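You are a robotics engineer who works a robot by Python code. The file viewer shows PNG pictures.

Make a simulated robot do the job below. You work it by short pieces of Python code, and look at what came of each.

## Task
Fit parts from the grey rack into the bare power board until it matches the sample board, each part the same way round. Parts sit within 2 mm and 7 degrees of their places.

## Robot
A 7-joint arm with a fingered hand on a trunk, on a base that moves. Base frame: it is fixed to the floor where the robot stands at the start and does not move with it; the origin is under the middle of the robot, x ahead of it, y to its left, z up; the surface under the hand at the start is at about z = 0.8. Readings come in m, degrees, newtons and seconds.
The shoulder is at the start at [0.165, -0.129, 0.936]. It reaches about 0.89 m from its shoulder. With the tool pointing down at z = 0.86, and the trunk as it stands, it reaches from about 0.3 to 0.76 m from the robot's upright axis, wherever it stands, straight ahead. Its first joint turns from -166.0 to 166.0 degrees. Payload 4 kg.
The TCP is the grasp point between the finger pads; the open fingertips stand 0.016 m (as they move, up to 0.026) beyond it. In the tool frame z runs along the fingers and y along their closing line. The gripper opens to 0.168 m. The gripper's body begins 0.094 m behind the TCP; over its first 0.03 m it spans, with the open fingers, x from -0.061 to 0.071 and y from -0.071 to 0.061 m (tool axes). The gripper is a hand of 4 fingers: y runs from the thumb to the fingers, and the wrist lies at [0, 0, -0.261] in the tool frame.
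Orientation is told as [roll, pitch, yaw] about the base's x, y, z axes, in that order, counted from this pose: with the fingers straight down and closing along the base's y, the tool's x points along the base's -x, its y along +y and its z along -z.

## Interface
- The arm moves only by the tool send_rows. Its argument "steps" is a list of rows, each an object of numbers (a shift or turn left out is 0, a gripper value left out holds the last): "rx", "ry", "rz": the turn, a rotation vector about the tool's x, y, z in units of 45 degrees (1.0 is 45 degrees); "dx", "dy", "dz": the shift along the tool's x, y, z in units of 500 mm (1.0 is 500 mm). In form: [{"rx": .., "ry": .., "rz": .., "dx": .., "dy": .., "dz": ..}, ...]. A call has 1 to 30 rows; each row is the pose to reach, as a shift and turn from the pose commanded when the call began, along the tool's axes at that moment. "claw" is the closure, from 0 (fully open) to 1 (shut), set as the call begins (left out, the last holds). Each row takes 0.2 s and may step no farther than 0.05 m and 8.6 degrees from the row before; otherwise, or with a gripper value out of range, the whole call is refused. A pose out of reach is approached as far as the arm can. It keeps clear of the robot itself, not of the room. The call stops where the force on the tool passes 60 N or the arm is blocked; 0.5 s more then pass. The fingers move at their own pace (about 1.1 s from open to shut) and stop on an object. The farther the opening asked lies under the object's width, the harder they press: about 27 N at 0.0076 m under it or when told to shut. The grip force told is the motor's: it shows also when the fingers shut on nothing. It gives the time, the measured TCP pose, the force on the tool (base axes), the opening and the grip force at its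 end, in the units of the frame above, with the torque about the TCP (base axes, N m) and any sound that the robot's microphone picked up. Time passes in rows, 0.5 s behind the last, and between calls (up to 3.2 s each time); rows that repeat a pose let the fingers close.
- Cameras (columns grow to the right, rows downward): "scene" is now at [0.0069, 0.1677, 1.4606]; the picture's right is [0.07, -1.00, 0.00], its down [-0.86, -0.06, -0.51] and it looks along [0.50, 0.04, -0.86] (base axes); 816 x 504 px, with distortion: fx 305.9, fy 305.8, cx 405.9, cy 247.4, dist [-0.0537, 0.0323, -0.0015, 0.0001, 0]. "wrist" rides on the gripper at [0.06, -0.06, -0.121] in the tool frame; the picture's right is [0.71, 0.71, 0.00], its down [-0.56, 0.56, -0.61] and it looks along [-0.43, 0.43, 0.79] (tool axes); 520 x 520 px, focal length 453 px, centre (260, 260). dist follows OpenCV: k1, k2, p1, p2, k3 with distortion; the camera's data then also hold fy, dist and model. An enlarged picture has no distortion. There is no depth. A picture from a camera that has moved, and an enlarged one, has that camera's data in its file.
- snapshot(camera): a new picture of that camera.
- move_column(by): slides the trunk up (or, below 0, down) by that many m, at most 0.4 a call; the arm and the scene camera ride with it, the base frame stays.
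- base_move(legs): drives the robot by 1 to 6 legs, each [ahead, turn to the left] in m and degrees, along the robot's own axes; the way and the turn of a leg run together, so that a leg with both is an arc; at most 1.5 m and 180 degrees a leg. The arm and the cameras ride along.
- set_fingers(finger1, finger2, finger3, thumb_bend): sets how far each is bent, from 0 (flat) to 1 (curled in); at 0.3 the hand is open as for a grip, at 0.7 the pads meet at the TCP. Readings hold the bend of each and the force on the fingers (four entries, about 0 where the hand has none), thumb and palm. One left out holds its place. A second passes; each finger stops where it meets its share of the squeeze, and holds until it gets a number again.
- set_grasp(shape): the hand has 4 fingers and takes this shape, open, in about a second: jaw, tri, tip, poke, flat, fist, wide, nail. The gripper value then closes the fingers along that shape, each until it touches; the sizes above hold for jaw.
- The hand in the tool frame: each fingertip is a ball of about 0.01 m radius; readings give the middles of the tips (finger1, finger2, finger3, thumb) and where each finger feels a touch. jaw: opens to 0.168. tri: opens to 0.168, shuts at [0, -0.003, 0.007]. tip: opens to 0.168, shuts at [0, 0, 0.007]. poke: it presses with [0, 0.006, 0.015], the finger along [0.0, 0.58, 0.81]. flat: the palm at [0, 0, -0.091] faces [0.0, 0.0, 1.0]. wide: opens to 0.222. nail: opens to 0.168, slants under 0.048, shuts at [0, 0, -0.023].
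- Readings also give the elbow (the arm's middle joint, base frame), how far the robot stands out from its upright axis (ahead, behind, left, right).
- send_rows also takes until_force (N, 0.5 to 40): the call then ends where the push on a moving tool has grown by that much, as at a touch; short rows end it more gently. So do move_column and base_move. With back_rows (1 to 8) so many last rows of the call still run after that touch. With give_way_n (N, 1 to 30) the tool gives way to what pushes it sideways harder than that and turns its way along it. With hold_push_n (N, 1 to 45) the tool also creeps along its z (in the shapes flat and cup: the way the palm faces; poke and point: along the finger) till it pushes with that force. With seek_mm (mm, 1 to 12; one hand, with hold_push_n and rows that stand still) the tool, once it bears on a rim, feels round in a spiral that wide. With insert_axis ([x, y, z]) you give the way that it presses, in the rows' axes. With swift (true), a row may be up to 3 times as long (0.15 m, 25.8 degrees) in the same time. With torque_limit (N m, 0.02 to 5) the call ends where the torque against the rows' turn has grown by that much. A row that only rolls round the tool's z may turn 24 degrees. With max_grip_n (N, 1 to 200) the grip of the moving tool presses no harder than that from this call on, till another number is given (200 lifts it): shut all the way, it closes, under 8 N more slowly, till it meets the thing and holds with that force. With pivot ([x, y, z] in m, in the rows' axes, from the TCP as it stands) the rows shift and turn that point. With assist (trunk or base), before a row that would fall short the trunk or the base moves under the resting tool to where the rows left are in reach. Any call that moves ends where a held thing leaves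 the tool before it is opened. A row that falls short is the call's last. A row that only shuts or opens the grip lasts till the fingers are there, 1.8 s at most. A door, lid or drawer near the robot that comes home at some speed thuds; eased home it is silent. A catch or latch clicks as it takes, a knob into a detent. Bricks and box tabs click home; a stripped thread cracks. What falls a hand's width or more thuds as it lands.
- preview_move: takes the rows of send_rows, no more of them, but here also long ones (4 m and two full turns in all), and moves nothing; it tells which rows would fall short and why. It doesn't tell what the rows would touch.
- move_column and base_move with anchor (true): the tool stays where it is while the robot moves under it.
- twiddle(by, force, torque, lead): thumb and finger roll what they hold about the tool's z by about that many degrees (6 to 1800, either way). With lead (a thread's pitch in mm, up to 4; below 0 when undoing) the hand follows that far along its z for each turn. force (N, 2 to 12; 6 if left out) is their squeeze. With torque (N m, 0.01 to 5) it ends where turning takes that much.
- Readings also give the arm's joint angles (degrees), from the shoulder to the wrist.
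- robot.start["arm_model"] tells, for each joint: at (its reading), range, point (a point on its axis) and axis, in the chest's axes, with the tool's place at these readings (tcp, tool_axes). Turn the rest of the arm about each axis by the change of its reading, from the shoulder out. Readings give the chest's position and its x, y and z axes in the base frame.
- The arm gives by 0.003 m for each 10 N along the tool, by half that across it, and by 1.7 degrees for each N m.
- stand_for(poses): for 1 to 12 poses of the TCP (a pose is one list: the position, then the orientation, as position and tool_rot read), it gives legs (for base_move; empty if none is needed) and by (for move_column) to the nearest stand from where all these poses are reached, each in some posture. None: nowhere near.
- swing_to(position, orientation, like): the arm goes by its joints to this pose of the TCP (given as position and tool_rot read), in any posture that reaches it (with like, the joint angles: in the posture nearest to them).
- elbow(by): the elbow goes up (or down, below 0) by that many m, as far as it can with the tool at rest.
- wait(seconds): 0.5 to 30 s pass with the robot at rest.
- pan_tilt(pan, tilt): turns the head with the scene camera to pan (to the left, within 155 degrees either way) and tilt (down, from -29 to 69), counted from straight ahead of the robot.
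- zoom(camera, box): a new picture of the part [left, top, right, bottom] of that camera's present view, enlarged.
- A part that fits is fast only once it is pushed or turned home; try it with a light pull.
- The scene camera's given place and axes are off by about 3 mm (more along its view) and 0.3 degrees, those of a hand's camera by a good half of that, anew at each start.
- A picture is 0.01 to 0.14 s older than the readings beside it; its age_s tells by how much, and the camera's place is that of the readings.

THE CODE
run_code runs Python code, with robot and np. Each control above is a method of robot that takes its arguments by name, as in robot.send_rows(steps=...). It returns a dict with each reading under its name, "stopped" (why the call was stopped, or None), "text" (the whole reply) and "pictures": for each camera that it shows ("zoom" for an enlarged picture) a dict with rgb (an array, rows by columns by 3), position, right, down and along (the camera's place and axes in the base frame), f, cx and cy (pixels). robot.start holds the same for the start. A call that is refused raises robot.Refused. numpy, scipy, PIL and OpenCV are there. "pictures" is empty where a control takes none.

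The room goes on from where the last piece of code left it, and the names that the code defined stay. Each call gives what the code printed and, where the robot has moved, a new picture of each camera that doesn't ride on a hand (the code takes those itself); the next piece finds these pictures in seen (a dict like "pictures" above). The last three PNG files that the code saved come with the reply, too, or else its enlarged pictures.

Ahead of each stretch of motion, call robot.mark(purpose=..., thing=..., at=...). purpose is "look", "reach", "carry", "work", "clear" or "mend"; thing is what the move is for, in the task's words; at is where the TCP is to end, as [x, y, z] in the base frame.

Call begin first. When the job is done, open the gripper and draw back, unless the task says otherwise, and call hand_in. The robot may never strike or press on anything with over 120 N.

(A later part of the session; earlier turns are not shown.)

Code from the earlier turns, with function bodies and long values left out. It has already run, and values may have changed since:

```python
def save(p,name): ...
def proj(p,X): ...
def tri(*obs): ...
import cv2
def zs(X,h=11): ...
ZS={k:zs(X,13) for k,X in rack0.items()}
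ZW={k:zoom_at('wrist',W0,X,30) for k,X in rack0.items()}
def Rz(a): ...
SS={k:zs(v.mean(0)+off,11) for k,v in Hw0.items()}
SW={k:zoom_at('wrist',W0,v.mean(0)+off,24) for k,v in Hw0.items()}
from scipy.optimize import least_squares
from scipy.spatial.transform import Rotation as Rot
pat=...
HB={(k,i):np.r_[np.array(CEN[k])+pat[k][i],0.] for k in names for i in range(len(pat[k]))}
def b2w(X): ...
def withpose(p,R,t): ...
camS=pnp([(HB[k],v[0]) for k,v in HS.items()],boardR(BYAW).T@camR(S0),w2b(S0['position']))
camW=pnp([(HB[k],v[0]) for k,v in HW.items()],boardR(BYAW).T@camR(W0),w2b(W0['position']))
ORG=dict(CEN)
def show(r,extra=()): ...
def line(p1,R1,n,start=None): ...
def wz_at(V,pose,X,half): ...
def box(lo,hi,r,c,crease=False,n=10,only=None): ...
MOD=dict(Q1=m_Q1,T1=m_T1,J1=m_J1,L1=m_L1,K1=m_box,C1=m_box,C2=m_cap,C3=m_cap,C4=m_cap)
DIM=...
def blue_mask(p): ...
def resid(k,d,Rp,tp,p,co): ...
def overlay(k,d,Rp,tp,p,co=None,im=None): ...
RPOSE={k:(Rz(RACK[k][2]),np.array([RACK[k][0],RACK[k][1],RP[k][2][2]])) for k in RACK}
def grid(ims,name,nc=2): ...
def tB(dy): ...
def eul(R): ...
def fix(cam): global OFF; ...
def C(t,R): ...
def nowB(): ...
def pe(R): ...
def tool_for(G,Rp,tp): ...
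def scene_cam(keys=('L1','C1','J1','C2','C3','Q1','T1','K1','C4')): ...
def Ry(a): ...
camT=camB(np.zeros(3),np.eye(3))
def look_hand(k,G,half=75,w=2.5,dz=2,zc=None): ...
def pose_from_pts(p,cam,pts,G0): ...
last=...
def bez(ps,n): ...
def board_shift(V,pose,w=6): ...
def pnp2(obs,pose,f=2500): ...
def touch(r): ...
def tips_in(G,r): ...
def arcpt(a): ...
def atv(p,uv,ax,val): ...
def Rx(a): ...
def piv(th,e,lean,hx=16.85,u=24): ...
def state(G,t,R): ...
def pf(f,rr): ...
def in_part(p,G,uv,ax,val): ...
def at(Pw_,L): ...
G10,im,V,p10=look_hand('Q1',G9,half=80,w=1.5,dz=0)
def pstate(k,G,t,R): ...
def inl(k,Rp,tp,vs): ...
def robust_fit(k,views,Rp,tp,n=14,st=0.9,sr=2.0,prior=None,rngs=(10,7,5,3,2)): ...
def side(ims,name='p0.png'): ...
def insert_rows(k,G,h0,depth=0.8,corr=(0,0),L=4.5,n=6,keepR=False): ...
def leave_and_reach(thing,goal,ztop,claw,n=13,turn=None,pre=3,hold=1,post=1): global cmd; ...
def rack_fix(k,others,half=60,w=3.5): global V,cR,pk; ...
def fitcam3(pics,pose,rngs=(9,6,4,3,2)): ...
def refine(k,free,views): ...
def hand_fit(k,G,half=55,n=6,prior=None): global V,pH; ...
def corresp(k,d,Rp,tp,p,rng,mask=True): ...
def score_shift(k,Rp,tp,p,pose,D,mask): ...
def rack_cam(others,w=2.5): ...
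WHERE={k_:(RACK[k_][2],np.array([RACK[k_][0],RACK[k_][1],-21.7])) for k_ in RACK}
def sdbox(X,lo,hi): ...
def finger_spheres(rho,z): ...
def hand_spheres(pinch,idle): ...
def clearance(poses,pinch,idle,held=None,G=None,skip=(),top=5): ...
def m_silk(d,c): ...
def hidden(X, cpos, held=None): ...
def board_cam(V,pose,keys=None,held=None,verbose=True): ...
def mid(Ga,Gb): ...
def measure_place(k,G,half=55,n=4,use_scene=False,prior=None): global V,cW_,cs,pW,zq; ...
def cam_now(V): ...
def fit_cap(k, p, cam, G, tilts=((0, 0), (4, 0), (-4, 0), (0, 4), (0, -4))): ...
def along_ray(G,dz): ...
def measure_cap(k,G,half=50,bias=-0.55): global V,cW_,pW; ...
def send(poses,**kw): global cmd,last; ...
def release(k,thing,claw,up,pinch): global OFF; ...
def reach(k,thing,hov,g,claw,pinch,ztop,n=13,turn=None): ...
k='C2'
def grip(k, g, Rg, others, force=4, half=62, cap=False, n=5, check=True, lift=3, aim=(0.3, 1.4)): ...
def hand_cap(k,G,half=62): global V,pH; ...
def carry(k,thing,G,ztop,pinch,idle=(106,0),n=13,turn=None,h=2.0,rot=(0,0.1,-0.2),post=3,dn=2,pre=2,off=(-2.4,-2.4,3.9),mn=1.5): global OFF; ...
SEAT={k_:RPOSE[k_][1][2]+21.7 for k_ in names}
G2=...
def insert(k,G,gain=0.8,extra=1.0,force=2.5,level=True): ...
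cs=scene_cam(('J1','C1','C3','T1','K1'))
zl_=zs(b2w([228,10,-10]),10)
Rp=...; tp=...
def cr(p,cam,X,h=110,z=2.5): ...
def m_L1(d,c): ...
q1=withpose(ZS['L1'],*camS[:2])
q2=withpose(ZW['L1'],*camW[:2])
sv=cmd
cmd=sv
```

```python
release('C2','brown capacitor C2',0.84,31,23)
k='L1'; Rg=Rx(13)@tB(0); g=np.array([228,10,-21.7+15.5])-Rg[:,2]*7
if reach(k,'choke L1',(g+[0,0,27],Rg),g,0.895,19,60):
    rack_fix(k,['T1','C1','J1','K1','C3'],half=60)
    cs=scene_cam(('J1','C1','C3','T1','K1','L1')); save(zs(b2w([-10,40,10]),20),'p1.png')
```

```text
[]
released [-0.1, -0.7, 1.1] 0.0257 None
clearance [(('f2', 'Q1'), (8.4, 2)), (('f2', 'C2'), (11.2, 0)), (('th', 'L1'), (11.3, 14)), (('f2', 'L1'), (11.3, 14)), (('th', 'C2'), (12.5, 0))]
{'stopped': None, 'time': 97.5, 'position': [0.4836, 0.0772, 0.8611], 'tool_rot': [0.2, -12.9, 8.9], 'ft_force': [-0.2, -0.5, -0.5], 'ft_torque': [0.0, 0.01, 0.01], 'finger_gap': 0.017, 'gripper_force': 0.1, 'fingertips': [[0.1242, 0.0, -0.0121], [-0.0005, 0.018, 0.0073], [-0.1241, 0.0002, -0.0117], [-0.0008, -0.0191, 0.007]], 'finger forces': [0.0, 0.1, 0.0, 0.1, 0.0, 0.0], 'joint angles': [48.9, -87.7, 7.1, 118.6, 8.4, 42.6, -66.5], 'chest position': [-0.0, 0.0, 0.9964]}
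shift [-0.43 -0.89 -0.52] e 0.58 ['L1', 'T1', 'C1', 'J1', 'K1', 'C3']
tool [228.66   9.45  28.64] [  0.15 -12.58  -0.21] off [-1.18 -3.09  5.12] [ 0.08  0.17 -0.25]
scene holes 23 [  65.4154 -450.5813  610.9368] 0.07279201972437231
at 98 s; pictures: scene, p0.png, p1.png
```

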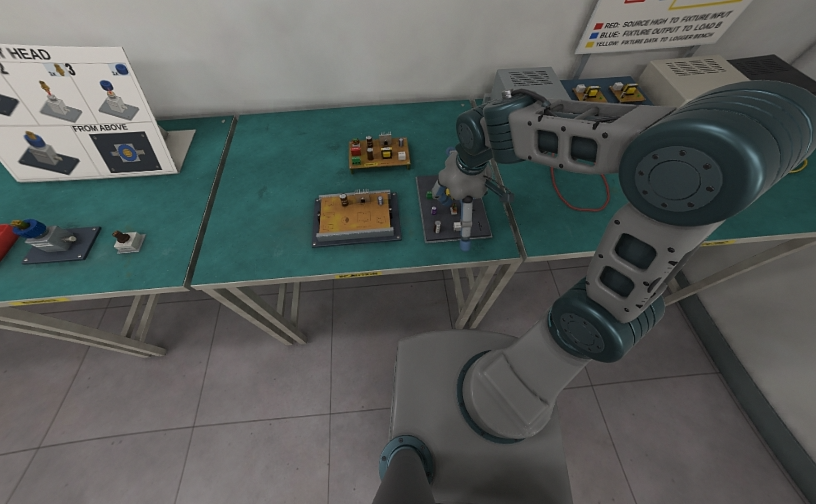

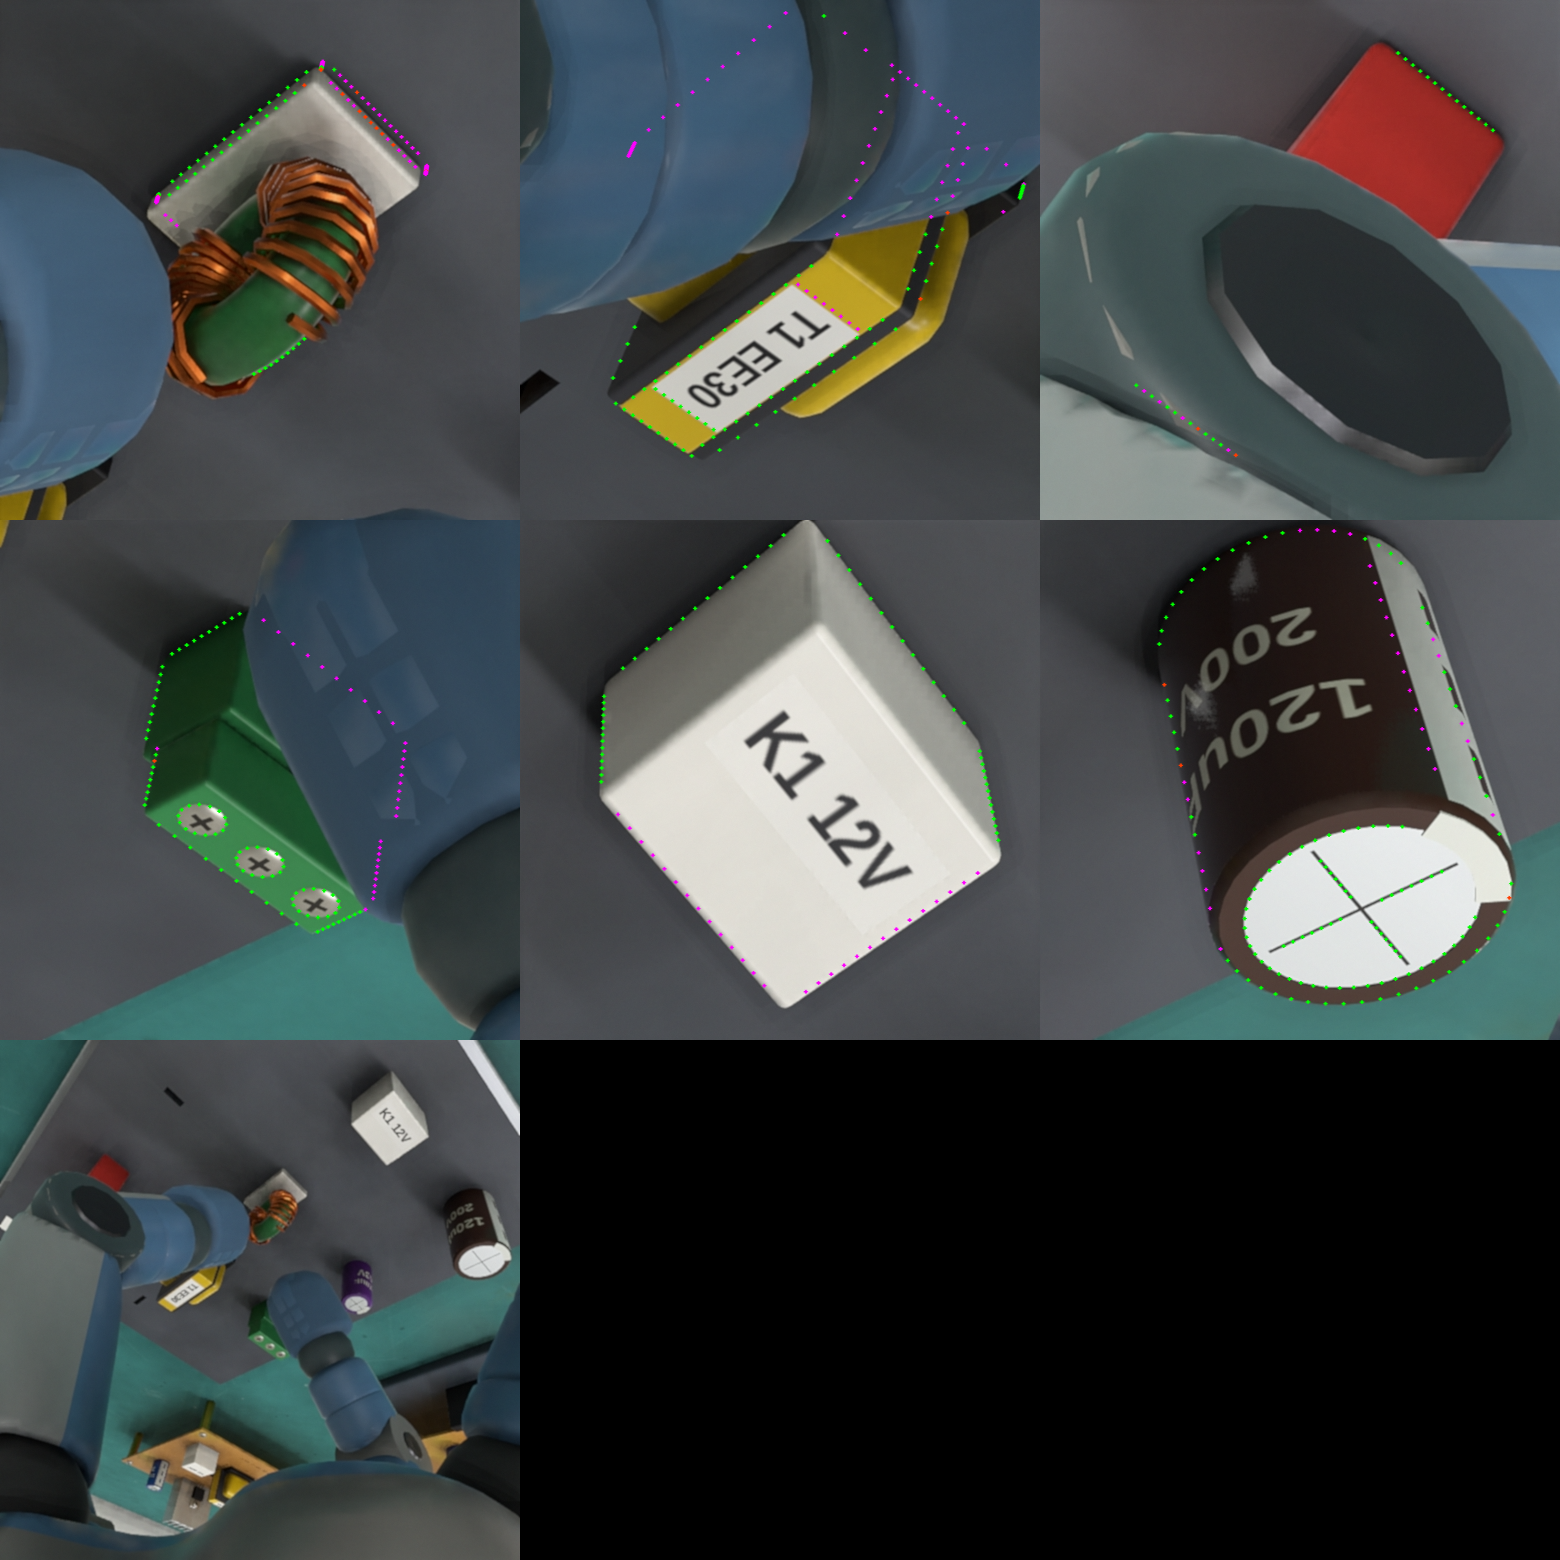

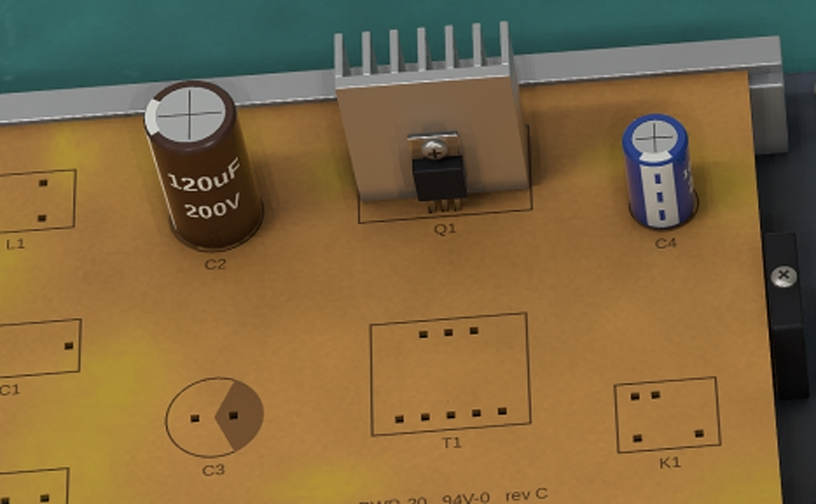

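```python
import inspect
print(k,g,RPOSE,WHERE,SEAT if 'SEAT' in globals() else None)
print(nowB())
```

```text
L1 [228.       8.4253   0.6206] {'Q1': (array([[ 0., -1.,  0.],
       [ 1.,  0.,  0.],
       [ 0.,  0.,  1.]]), array([280. , -42. , -21.6])), 'K1': (array([[-1., -0.,  0.],
       [ 0., -1.,  0.],
       [ 0.,  0.,  1.]]), array([228.    , -42.    , -21.4388])), 'C2': (array([[ 0.,  1.,  0.],
       [-1.,  0.,  0.],
       [ 0.,  0.,  1.]]), array([228.0388, 113.9624, -21.9918])), 'C4': (array([[ 0., -1.,  0.],
       [ 1.,  0.,  0.],
       [ 0.,  0.,  1.]]), array([279.9877,   9.9871, -21.1601])), 'L1': (array([[ 0., -1.,  0.],
       [ 1.,  0.,  0.],
       [ 0.,  0.,  1.]]), array([228.0194,   9.8899, -21.5039])), 'C1': (array([[ 0., -1.,  0.],
       [ 1.,  0.,  0.],
       [ 0.,  0.,  1.]]), array([280.    ,  62.    , -21.1652])), 'T1': (array([[ 0., -1.,  0.],
       [ 1.,  0.,  0.],
       [ 0.,  0.,  1.]]), array([228.    ,  62.    , -21.8387])), 'J1': (array([[-1., -0.,  0.],
       [ 0., -1.,  0.],
       [ 0.,  0.,  1.]]), array([176.    ,  62.    , -21.7153])), 'C3': (array([[ 0.,  1.,  0.],
       [-1.,  0.,  0.],
       [ 0.,  0.,  1.]]), array([176.    , -42.    , -21.7399])), 'sL1': (array([[1., 0., 0.],
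       [0., 1., 0.],
       [0., 0., 1.]]), array([-86.,  51.,   0.])), 'sC1': (array([[1., 0., 0.],
       [0., 1., 0.],
       [0., 0., 1.]]), array([-86.,  14.,   0.])), 'sJ1': (array([[1., 0., 0.],
       [0., 1., 0.],
       [0., 0., 1.]]), array([-86., -22.,   0.])), 'sQ1': (array([[1., 0., 0.],
       [0., 1., 0.],
       [0., 0., 1.]]), array([ 0., 50.,  0.])), 'sT1': (array([[1., 0., 0.],
       [0., 1., 0.],
       [0., 0., 1.]]), array([0., 0., 0.])), 'sK1': (array([[1., 0., 0.],
       [0., 1., 0.],
       [0., 0., 1.]]), array([ 42., -14.,   0.])), 'sC2': (array([[1., 0., 0.],
       [0., 1., 0.],
       [0., 0., 1.]]), array([-46.,  44.,   0.])), 'sC3': (array([[1., 0., 0.],
       [0., 1., 0.],
       [0., 0., 1.]]), array([-46.,  -6.,   0.])), 'sC4': (array([[1., 0., 0.],
       [0., 1., 0.],
       [0., 0., 1.]]), array([44., 38.,  0.]))} {'Q1': (0, array([ 0., 50.,  0.])), 'K1': (180, array([228. , -42. , -21.7])), 'C2': (0, array([-46.,  44.,   0.])), 'C4': (0, array([44., 38.,  0.])), 'L1': (90, array([228. ,  10. , -21.7])), 'C1': (90, array([280. ,  62. , -21.7])), 'T1': (90, array([228. ,  62. , -21.7])), 'J1': (180, array([176. ,  62. , -21.7])), 'C3': (-90, array([176. , -42. , -21.7])), 'PU': (0, array([176. ,  10. , -21.7]))} {'L1': np.float64(0.19608141531245238), 'C1': np.float64(0.534807538974281), 'J1': np.float64(-0.015342640856008671), 'C2': np.float64(-0.29176904191294284), 'C3': np.float64(-0.03988087010840857), 'Q1': np.float64(0.09999999999999787), 'T1': np.float64(-0.13866057479272698), 'C4': np.float64(0.53988488560978), 'K1': np.float64(0.2612377475918741)}
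(array([228.6594,   9.4545,  28.638 ]), array([[-0.0036, -1.0003, -0.0019],
       [-0.9764,  0.0032,  0.2178],
       [-0.2178,  0.0026, -0.9762]]))
at 98 s; pictures: none, as the robot has not moved
```

```python
Rp,tp,ims=robust_fit('L1',[(pk,cR)],*RPOSE['L1'],n=6,st=0.5,sr=1.5,prior=lambda R_,t_: np.r_[(t_[2]+21.5)*20,np.array(pe(R_))[:2]*10])
print(tp.round(2),pe(Rp))
side(ims+[V['rgb']])
print(g,eul(Rg))
gg=g-Rg@np.array([0.3,1.4,0])
clearance(line(*C(gg,Rg),5),17.5,(124,-12))
clearance([C(gg,Rg)],12,(110,-3),skip=('L1',))
```

```text
scores [92, 78, 62, 58, 49, 45]
[227.93  10.86 -21.48] [ 0.24 -0.8  89.36]
[228.       8.4253   0.6206] [ -0. -13.   0.]
clearance [(('f2', 'L1'), (1.1, 4)), (('th', 'L1'), (3.6, 2)), (('f2', 'foam'), (5.6, 4)), (('th', 'foam'), (5.6, 4)), (('f1', 'table'), (6.2, 4))]
clearance [(('f1', 'table'), (0.6, 0)), (('f2', 'foam'), (5.6, 0)), (('th', 'foam'), (5.6, 0)), (('f2', 'table'), (15.6, 0)), (('th', 'table'), (15.6, 0))]
at 98 s; pictures: p0.png
```

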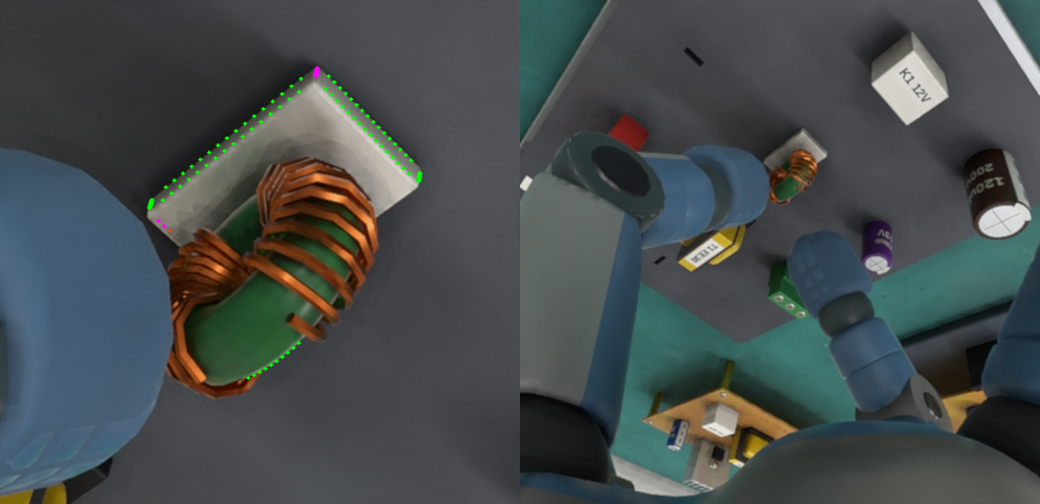

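```python
RPOSE['L1']=(Rz(90),np.array([228.0,10.65,-21.5])); WHERE['L1']=(90,np.array([228.0,10.65,-21.7]))
g=np.array([228,10.65,-21.7+15.5])-Rg[:,2]*7
G=grip('L1',g,Rg,['K1','C3','J1','T1'],force=3,lift=8)
if G is not None: G=hand_fit('L1',G,half=60)
```

```text
down [0.1, -1.1, -0.4] None
shift [ 0.27 -0.24  1.1 ] e 0.53 ['L1', 'K1', 'C3', 'J1', 'T1']
tool [229.13   9.57  -0.21] [ -0.3  -12.98   0.25] off [-1.02 -2.79  4.22] [-0.2   0.14 -0.07]
off by [-0.27  0.2  -0.89]
{'stopped': None, 'time': 100.7, 'position': [0.4846, 0.0776, 0.8396], 'tool_rot': [-0.2, -12.9, 9.5], 'ft_force': [0.0, -0.2, -0.2], 'ft_torque': [-0.01, -0.02, -0.02], 'finger_gap': 0.0037, 'gripper_force': 2.8, 'fingertips': [[0.1134, -0.0001, -0.0041], [-0.0002, 0.0133, 0.0068], [-0.1124, 0.0001, -0.0044], [-0.0001, -0.012, 0.0072]], 'finger forces': [0.0, 4.0, 0.1, 0.0, 4.0, 0.0], 'joint angles': [48.6, -87.5, 9.3, 120.4, 8.4, 38.9, -66.5], 'chest position': [0.0001, 0.0, 0.9964], 'bend': [0.14, 0.68, 0.14, 0.69]}
['touch: [-, [0.0004, 0.0065, 0.0067], -, [0.0002, -0.003, 0.0067]]']
scores [60, 53, 51, 50, 50, 34]
in hand [ 3.71  1.38 21.49] [ 0.14 -0.07  0.47] [ 0.29  1.36 -0.56] [array([ 0.2, 11.9, 15.2]), array([  0.1, -13.4,  14.8])]
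at 101 s; pictures: scene, p1.png, p0.png
```

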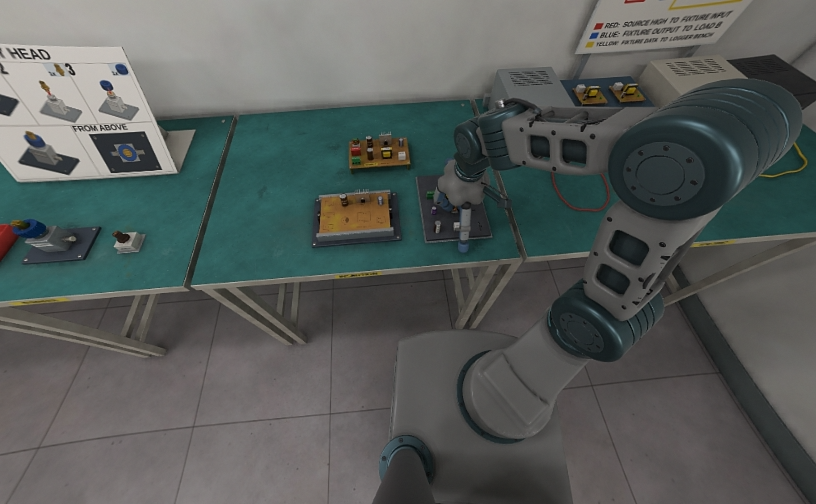

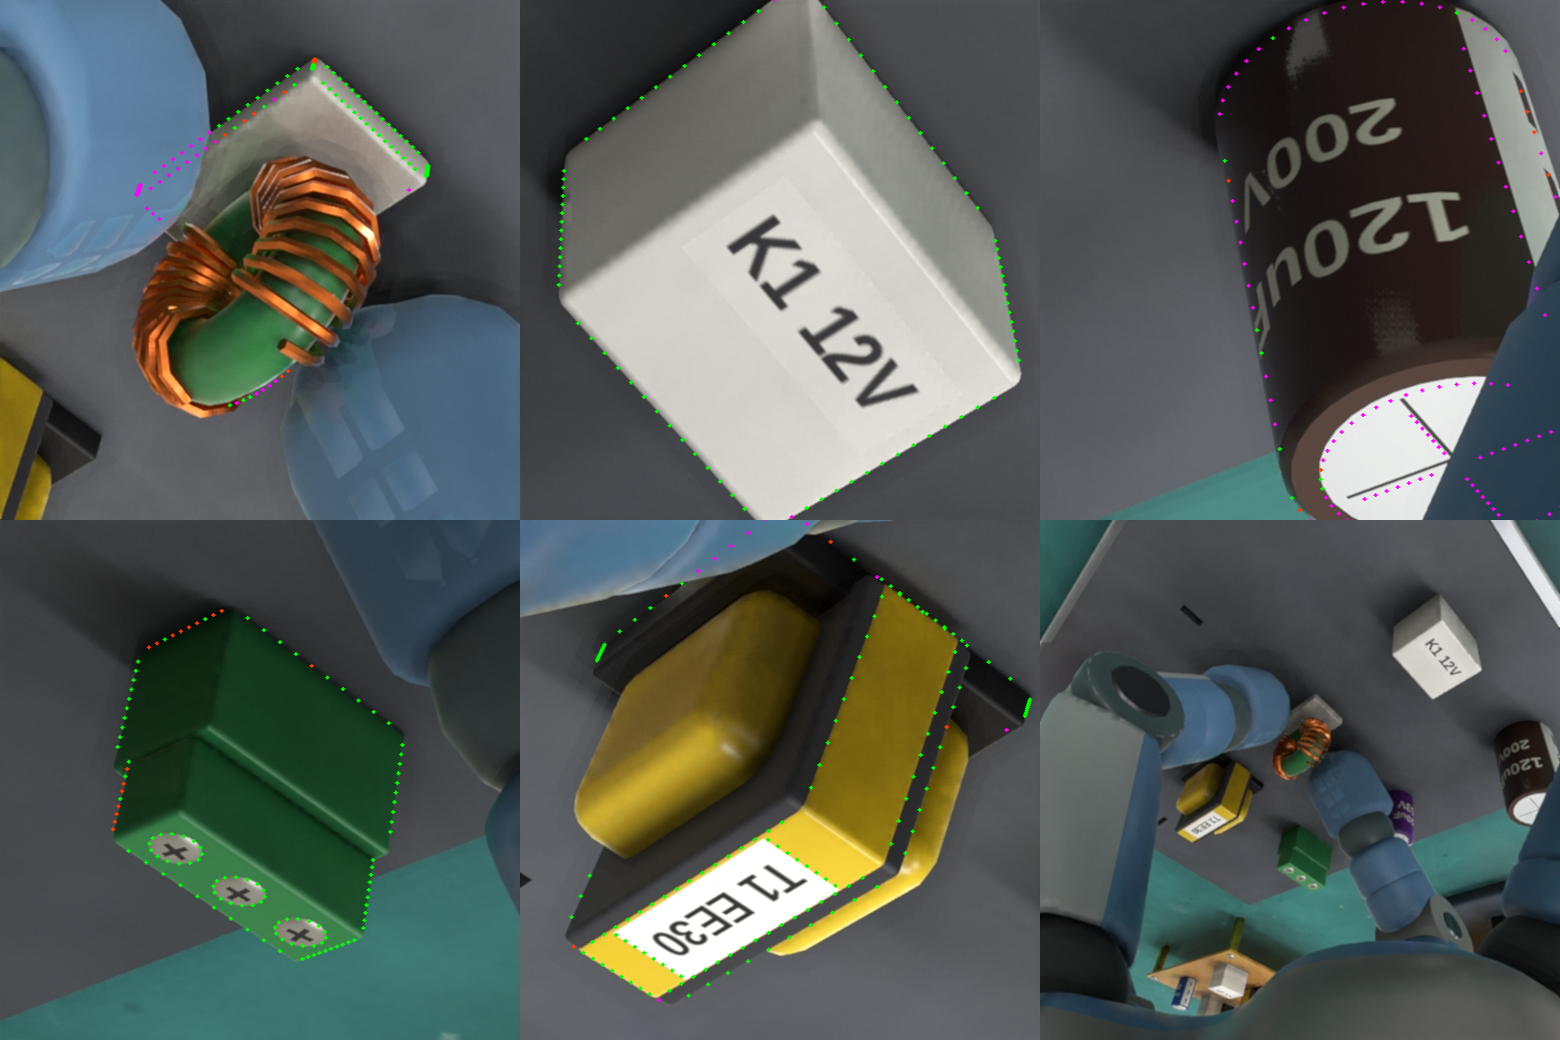

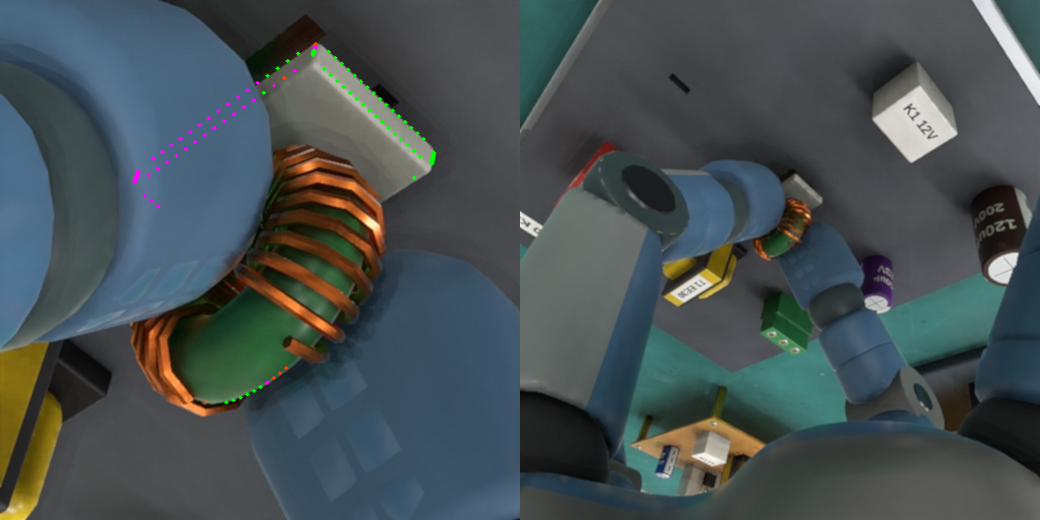

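```python
import cv2
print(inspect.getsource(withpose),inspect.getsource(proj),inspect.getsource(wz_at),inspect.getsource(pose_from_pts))
print(pk.keys(),pk['rgb'].shape)
pz=wz_at(V,camT,G[1]+G[0]@np.array([-9,-5,0]),30)
side([pk['rgb'],pH['rgb'],pz['rgb']])
```

```text
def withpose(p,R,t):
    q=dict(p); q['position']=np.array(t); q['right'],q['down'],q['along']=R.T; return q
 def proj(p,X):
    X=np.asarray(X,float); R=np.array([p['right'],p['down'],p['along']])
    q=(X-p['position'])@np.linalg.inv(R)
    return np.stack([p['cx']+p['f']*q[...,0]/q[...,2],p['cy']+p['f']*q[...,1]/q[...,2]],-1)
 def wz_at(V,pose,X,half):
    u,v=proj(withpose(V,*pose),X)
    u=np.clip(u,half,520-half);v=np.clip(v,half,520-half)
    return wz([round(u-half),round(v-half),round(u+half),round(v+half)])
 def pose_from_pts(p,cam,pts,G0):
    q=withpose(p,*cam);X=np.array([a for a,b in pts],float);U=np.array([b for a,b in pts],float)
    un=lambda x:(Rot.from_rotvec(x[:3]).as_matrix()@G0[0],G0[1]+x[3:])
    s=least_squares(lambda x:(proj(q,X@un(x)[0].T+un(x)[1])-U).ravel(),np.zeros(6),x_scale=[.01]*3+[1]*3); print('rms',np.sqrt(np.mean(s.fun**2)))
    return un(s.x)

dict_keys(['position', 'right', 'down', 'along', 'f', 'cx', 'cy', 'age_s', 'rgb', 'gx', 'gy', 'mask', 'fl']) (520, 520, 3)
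at 101 s; pictures: p0.png
```

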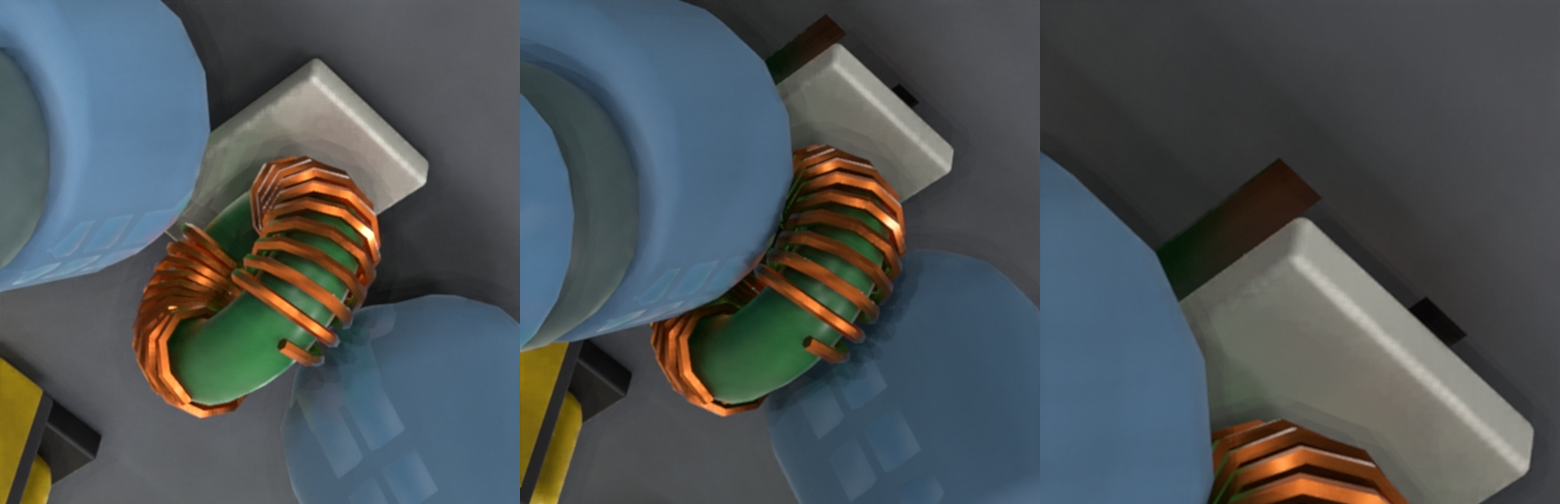

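```python
def sdL1(X):
    d=DIM['L1']; q=np.hypot(np.hypot(X[...,0],X[...,2]-d['zc'])-d['Rm'],X[...,1])-3.9
    b=sdbox(X.reshape(-1,3),[-d['a'],-d['b'],0],[d['a'],d['b'],d['H0']]).reshape(X.shape[:-1])
    return np.minimum(q,b)
def lift3(p,cam,Rp,tp,U,sd):
    q=withpose(p,*cam); Rc=np.array([q['right'],q['down'],q['along']])
    D=np.c_[(U[:,0]-q['cx'])/q['f'],(U[:,1]-q['cy'])/q['f'],np.ones(len(U))]@Rc; D/=np.linalg.norm(D,axis=1)[:,None]
    o=Rp.T@(q['position']-tp); D=D@Rp; s=np.zeros(len(U))
    for i in range(200): s+=np.clip(sd(o+D*s[:,None]),-1,20)*0.8
    X=o+D*s[:,None]; return X,np.abs(sd(X))<0.05
def track(p0,cam0,P0,p1,cam1,G1,sd,prior=None,show_=True,maxd=25):
    blue_mask(p0);blue_mask(p1)
    g0=cv2.cvtColor(p0['rgb'],cv2.COLOR_RGB2GRAY);g1=cv2.cvtColor(p1['rgb'],cv2.COLOR_RGB2GRAY)
    isb=lambda p:cv2.dilate(((p['rgb'][...,2].astype(int)-p['rgb'][...,0])>22).astype(np.uint8),np.ones((25,25)))
    U=cv2.goodFeaturesToTrack(g0,200,0.02,9,mask=(1-isb(p0)).astype(np.uint8),blockSize=7)[:,0]
    X,ok=lift3(p0,cam0,*P0,U,sd);U=U[ok];X=X[ok]
    q1=withpose(p1,*cam1);G_=G1
    for it in range(3):
        Up=proj(q1,X@G_[0].T+G_[1]); A,_=cv2.estimateAffine2D(U.astype(np.float32),Up.astype(np.float32),method=cv2.LMEDS)
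        w=cv2.warpAffine(g0,A,(520,520),flags=cv2.INTER_CUBIC);Uw=(U@A[:,:2].T+A[:,2]).astype(np.float32)
        hp=lambda a:np.clip(128+(a.astype(np.float32)-cv2.GaussianBlur(a.astype(np.float32),(0,0),8))*1.5,0,255).astype(np.uint8)
        U1,st,er=cv2.calcOpticalFlowPyrLK(hp(w),hp(g1),Uw[:,None],Up.astype(np.float32)[:,None].copy(),winSize=(25,25),maxLevel=2,flags=cv2.OPTFLOW_USE_INITIAL_FLOW);U1=U1[:,0]
        b1=isb(p1);ii=np.clip(U1.round().astype(int),0,519);good=(st[:,0]==1)&(b1[ii[:,1],ii[:,0]]==0)&(np.linalg.norm(U1-Up,axis=1)<maxd)
        piv=np.array([0,0,15.])
        def un(x):
            R=Rot.from_rotvec(x[:3]).as_matrix()@G1[0]; return R,G1[1]+G1[0]@piv-R@piv+x[3:]
        f=lambda x:np.r_[(proj(q1,X[good]@un(x)[0].T+un(x)[1])-U1[good]).ravel(),prior(*un(x)) if prior else []]
        s=least_squares(f,np.zeros(6),x_scale=[.01]*3+[.1]*3,loss='cauchy',f_scale=0.7);G_=un(s.x)
    e=np.linalg.norm(proj(q1,X@G_[0].T+G_[1])-U1,axis=1);print('n',good.sum(),'median err',np.median(e[good]).round(2))
    im=p1['rgb'].copy()
    for a,b,gd in zip(U1,proj(q1,X@G_[0].T+G_[1]),good):
        if gd: cv2.circle(im,tuple(a.round().astype(int)),3,(0,255,0),1);cv2.circle(im,tuple(b.round().astype(int)),1,(255,0,255),-1)
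    return G_,im
Rp0,tp0,ims=robust_fit('L1',[(pk,cR)],*RPOSE['L1'],n=6,st=0.4,sr=1.0,prior=lambda R_,t_: np.r_[(t_[2]+21.5)*30,np.array(pe(R_))[:2]*30])
print(tp0.round(2),pe(Rp0))
refL=(pk,cR,(Rp0,tp0))
G2,im=track(*refL,pH,camT,G,sdL1)
print(G2[1].round(2),(G2[1]-G[1]).round(2),np.degrees(Rot.from_matrix(G2[0]@G[0].T).as_rotvec()).round(2),tips_in(G2,last))
print('pins', [(G2[1]+G2[0]@(HB['L1',i]-np.r_[ORG['L1'],4.5])-G[1]-G[0]@(HB['L1',i]-np.r_[ORG['L1'],4.5])).round(2) for i in range(len(pat['L1']))], pat['L1'])
side(ims+[im])
```

```text
scores [68, 68, 68, 68, 68, 68]
[227.79  10.7  -21.5 ] [ 1.07 -0.37 90.88]
n 70 median err 0.57
[ 3.49  1.68 21.39] [-0.22  0.3  -0.1 ] [-0.78 -1.76 -0.49] [array([ 0.6, 11.7, 14.9]), array([  0.2, -13.6,  14.8])]
pins [array([-0.28,  0.3 ,  0.02]), array([-0.35,  0.41, -0.28]), array([-0.36,  0.3 ,  0.14]), array([-0.43,  0.41, -0.16])] [(-5, 4.5), (5, 4.5), (-5, -4.5), (5, -4.5)]
at 101 s; pictures: p0.png
```

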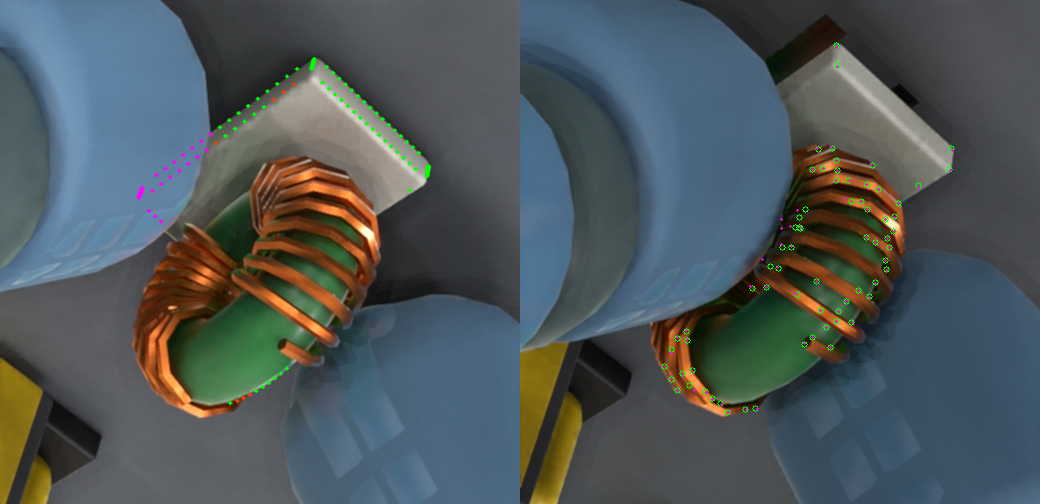

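```python
def flat_fit(k,views,a0,t0,z=None,rngs=(7,5,3,2)):
    vs=[withpose(p,*c_) for p,c_ in views]
    un=lambda x:(Rz(a0+x[2]),np.r_[t0[:2]+x[:2],t0[2]+(0 if z else x[3])])
    x=np.zeros(4)
    for rng in rngs:
        cos=[corresp(k,DIM[k],*un(x),q,rng,k!='C4') for q in vs]
        x=least_squares(lambda x:np.r_[np.concatenate([resid(k,DIM[k],*un(x),q,co) for q,co in zip(vs,cos)]),x[3]*0.5],x,loss='cauchy',f_scale=0.7).x
    print(k,un(x)[1].round(2),round(a0+x[2],2),'score',inl(k,*un(x),vs))
    cos=[corresp(k,DIM[k],*un(x),q,3,k!='C4') for q in vs]
    return *un(x),[overlay(k,DIM[k],*un(x),q,co) for q,co in zip(vs,cos)]
Rp0,tp0,ims=flat_fit('L1',[(pk,cR)],90,np.array([228,10.65,-21.5]),z=True)
refL=(pk,cR,(Rp0,tp0))
G3,im=track(*refL,pH,camT,G,sdL1)
print(G3[1].round(2),(G3[1]-G[1]).round(2),np.degrees(Rot.from_matrix(G3[0]@G[0].T).as_rotvec()).round(2),tips_in(G3,last))
print('pins', [(G3[1]+G3[0]@(HB['L1',i]-np.r_[ORG['L1'],4.5])-G[1]-G[0]@(HB['L1',i]-np.r_[ORG['L1'],4.5])).round(2) for i in range(len(pat['L1']))])
side(ims+[im])
t,R=tool_for(G3,np.eye(3),np.r_[ORG['L1'],0]); print(t,eul(R))
for idle in [(113,-4),(110,-3)]: clearance([C(t,R)],12,idle,top=6) if False else None
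cm=cmd; cmd=C(t+[0,0,7],R)
clearance([C(t,R)],12,(112,-4),top=8); clearance([C(t,R)],17.5,(124,-12),top=8); cmd=cm
```

```text
L1 [227.88  10.65 -21.5 ] 90.64 score 64.95132147486741
n 70 median err 0.61
[ 3.52  1.63 21.38] [-0.19  0.25 -0.11] [ 0.26 -1.43 -0.52] [array([ 0.5, 11.5, 15.1]), array([  0.2, -13.8,  14.5])]
pins [array([-0.23,  0.18,  0.06]), array([-0.29,  0.26, -0.18]), array([-0.31,  0.18,  0.02]), array([-0.37,  0.26, -0.23])]
[-87.3702  49.2027  21.6151] [  0.5142 -12.9021 -90.8523]
clearance [(('f2', 'railF'), (4.5, 0)), (('th', 'board'), (4.7, 0)), (('f2', 'board'), (4.9, 0)), (('f3', 'Q1'), (5.8, 0)), (('th', 'clampL'), (15.5, 0)), (('th', 'C2'), (21.6, 0)), (('f1', 'table'), (22.2, 0)), (('th', 'railF'), (24.3, 0))]
clearance [(('f2', 'railF'), (2.3, 0)), (('th', 'board'), (4.6, 0)), (('f2', 'board'), (4.9, 0)), (('th', 'clampL'), (13.9, 0)), (('f3', 'Q1'), (19.3, 0)), (('th', 'C2'), (23.0, 0)), (('f2', 'C2'), (26.8, 0)), (('f1', 'table'), (27.3, 0))]
at 101 s; pictures: p0.png
```

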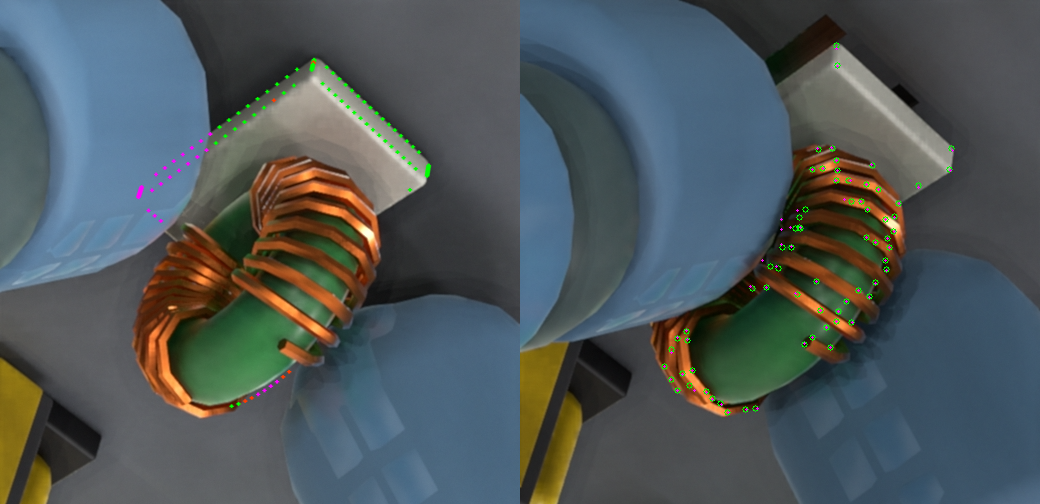

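```python
G=G3
ok=carry('L1','choke L1',G,70,12,idle=(112,-4),n=14)
if ok:
    V=robot.snapshot(camera='wrist')['pictures']['wrist']; t,R=nowB()
    cW_=board_cam(V,cam_now(V),held=('L1',R@G[0],t+R@G[1])); t,R=fix(cW_)
    shutil.copy('p0.png','p1.png') if 'shutil' in globals() else None
    pW=wz_at(V,camT,G[1]+G[0][:,2]*DIM['L1']['H']*0.5,60)
    G2,im=track(*refL,pW,camT,G,sdL1)
    print(G2[1].round(2),(G2[1]-G[1]).round(2),np.degrees(Rot.from_matrix(G2[0]@G[0].T).as_rotvec()).round(2),tips_in(G2,last))
    pstate('L1',G2,t,R); pstate('L1',G,t,R)
    zq=zs(b2w(np.r_[ORG['L1'],10]),14)
    side([im,V['rgb'],zq['rgb']])
```

```text
clearance [(('part', 'Q1'), (8.7, 10)), (('f2', 'railF'), (10.3, 18)), (('th', 'board'), (11.4, 18)), (('f2', 'board'), (11.6, 18)), (('part', 'railF'), (12.1, 18))]
{'stopped': None, 'time': 105.2, 'position': [0.4738, 0.3962, 0.8603], 'tool_rot': [0.7, -13.1, -81.7], 'ft_force': [0.3, -0.1, 0.4], 'ft_torque': [0.0, -0.01, 0.0], 'finger_gap': 0.0038, 'gripper_force': 3.4, 'fingertips': [[0.1119, -0.0001, -0.0029], [-0.0002, 0.0133, 0.0068], [-0.1108, 0.0001, -0.0026], [-0.0001, -0.012, 0.0072]], 'finger forces': [0.0, 4.4, 0.0, 0.0, 4.3, 0.0], 'joint angles': [-16.8, -50.4, 50.2, 54.0, 65.5, 82.0, -5.7], 'chest position': [-0.0003, 0.0004, 0.9988], 'bend': [0.16, 0.68, 0.16, 0.69]}
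['touch: [-, [-0.0003, 0.0056, 0.0075], -, [0.0, -0.0038, 0.0063]]']
board: shift [ 0.  -0.8  0. ] holes 12 lines {'L1': 17, 'C1': 48, 'J1': 45, 'C3': 21, 'T1': 19} med 0.12
tool [-87.95  49.91  28.91] [  0.77 -13.11 -90.99] off [-1.79 -1.72  4.5 ] [-0.17 -0.18 -0.28]
n 71 median err 1.72
[ 3.48  1.37 20.58] [-0.04 -0.25 -0.81] [-0.26 -0.26 -0.33] [array([ 0.8, 11.8, 14.3]), array([  0.3, -13.5,  13.8])]
L1 body [-0.64  0.54  8.1 ] tilt/yaw [ 0.42 -0.47  0.29] pin errors [[-0.63, 0.55, 3.59], [-0.63, 0.6, 3.68], [-0.58, 0.54, 3.53], [-0.58, 0.6, 3.61]]
L1 body [-0.49  0.8   7.31] tilt/yaw [ 0.25 -0.21 -0.08] pin errors [[-0.47, 0.83, 2.81], [-0.47, 0.81, 2.85], [-0.49, 0.82, 2.77], [-0.48, 0.81, 2.81]]
at 105 s; pictures: scene, p0.png
```

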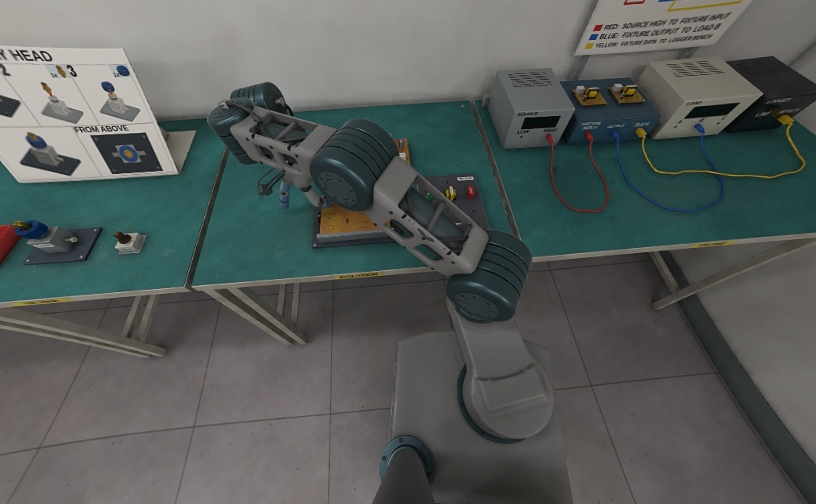

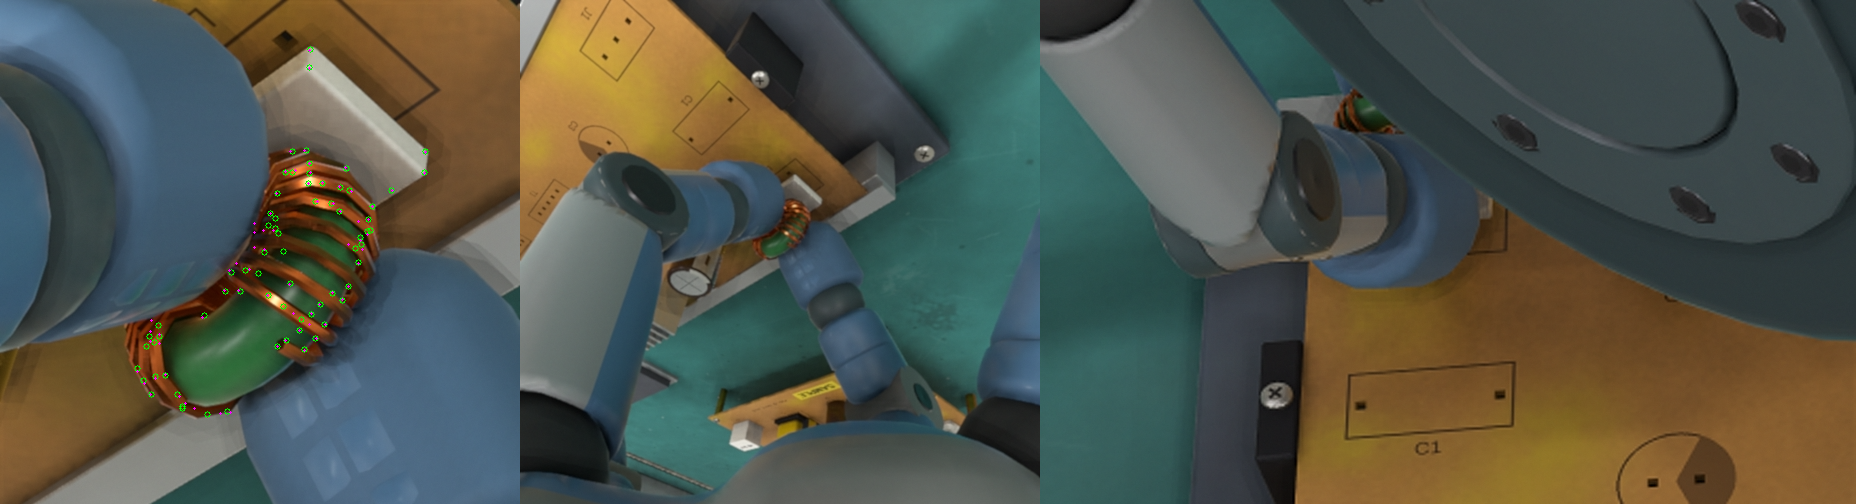

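```python
def samewarp(pa,pb):
    # pa into pb's pixels (same camera)
    Ka=np.array([[pa['f'],0,pa['cx']],[0,pa['f'],pa['cy']],[0,0,1]]);Kb=np.array([[pb['f'],0,pb['cx']],[0,pb['f'],pb['cy']],[0,0,1]])
    return cv2.warpPerspective(pa['rgb'],Kb@np.linalg.inv(Ka),(520,520),flags=cv2.INTER_CUBIC)
def edgecmp(pa,pb):
    a=samewarp(pa,pb);b=pb['rgb']
    E=lambda im:np.clip(np.max([np.hypot(cv2.Sobel(cv2.GaussianBlur(im[...,c].astype(np.float32),(0,0),1),-1,1,0),cv2.Sobel(cv2.GaussianBlur(im[...,c].astype(np.float32),(0,0),1),-1,0,1)) for c in range(3)],0)*2.5,0,255).astype(np.uint8)
    return np.dstack([E(a),E(b),E(b)])
e=edgecmp(pH,pW)
Rp,tp,ims=robust_fit('L1',[(pW,camT)],*G,n=4,st=0.3,sr=1,prior=lambda R_,t_:np.r_[(t_+R_@[0,0,14.86]-G[1]-G[0]@[0,0,14.86])*3])
print((tp-G[1]).round(2),np.degrees(Rot.from_matrix(Rp@G[0].T).as_rotvec()).round(2)); pstate('L1',(Rp,tp),t,R)
side([cv2.resize(e,(780,780)),cv2.resize(ims[0],(780,780))])
```

```text
scores [61, 61, 55, 51]
[-0.19  0.08  0.46] [-0.4   1.63  0.55]
L1 body [-0.21  0.88  6.91] tilt/yaw [ 0.77  1.42 -0.5 ] pin errors [[-0.28, 0.98, 2.59], [-0.28, 0.9, 2.35], [-0.36, 0.98, 2.47], [-0.36, 0.89, 2.22]]
at 105 s; pictures: p0.png
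```

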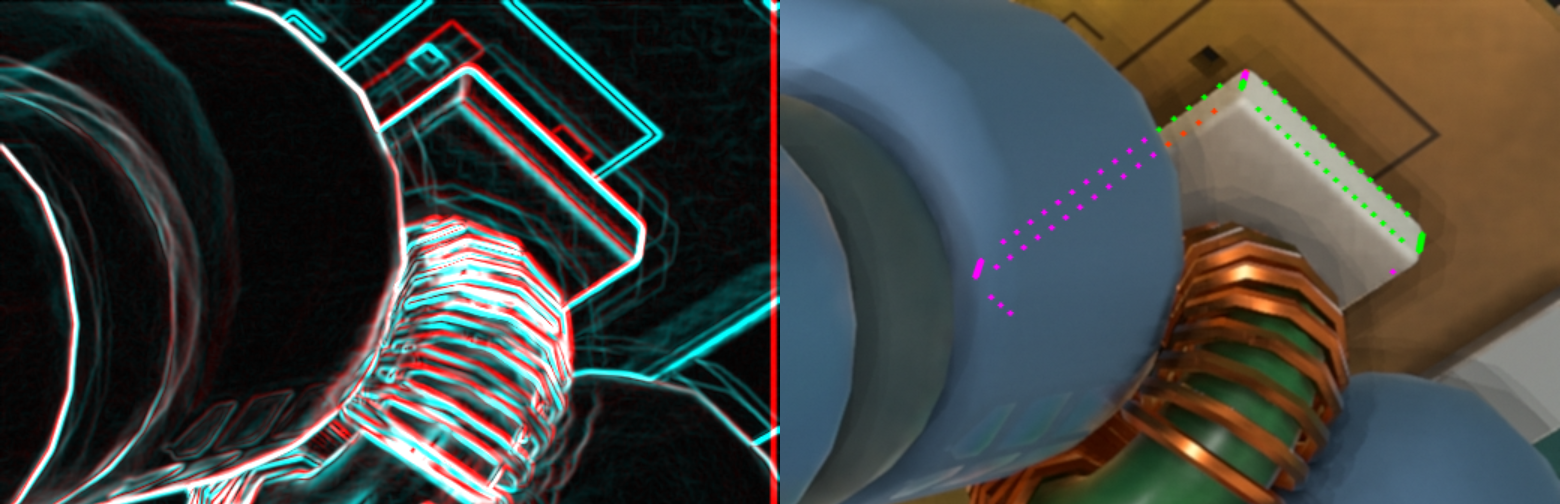

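```python
r=insert('L1',G)
def look_placed(k,G,half=60):
    global V,cW_,pW
    V=robot.snapshot(camera='wrist')['pictures']['wrist']; t,R=nowB()
    cW_=board_cam(V,cam_now(V),held=(k,R@G[0],t+R@G[1])); t,R=fix(cW_)
    pW=wz_at(V,camT,G[1]+G[0][:,2]*DIM[k]['H']*0.5,half); pstate(k,G,t,R); return t,R
pW0=pW
t,R=look_placed('L1',G)
side([edgecmp(pW0,pW),pW['rgb'],V['rgb']])
```

```text
{'stopped': None, 'time': 107.5, 'position': [0.4729, 0.3953, 0.8517], 'tool_rot': [0.4, -12.5, -81.6], 'ft_force': [0.8, 0.7, 1.6], 'ft_torque': [-0.02, -0.06, 0.0], 'finger_gap': 0.0038, 'gripper_force': 3.1, 'fingertips': [[0.1119, -0.0001, -0.0029], [-0.0002, 0.0133, 0.0068], [-0.1108, 0.0001, -0.0026], [-0.0001, -0.012, 0.0072]], 'finger forces': [0.1, 4.8, 0.0, 0.0, 4.5, 0.0], 'joint angles': [-13.0, -54.7, 52.6, 51.0, 65.6, 82.8, -5.4], 'chest position': [-0.0003, 0.0001, 0.9988]}
['touch: [-, [0.0001, 0.0056, 0.0066], -, [0.0004, -0.0031, 0.0073]]']
board: shift [0.  0.2 0. ] holes 10 lines {'L1': 4, 'C1': 48, 'J1': 48, 'C3': 16, 'T1': 18} med 0.17
tool [-87.44  49.19  21.12] [  0.35 -12.57 -90.91] off [-1.96 -1.77  4.81] [ 0.13  0.03 -0.37]
L1 body [-0.19 -0.08 -0.52] tilt/yaw [-0.16  0.33 -0.09] pin errors [[-0.21, -0.07, -5.0], [-0.2, -0.09, -5.06], [-0.23, -0.09, -4.98], [-0.21, -0.1, -5.04]]
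at 107 s; pictures: scene, p0.png
```

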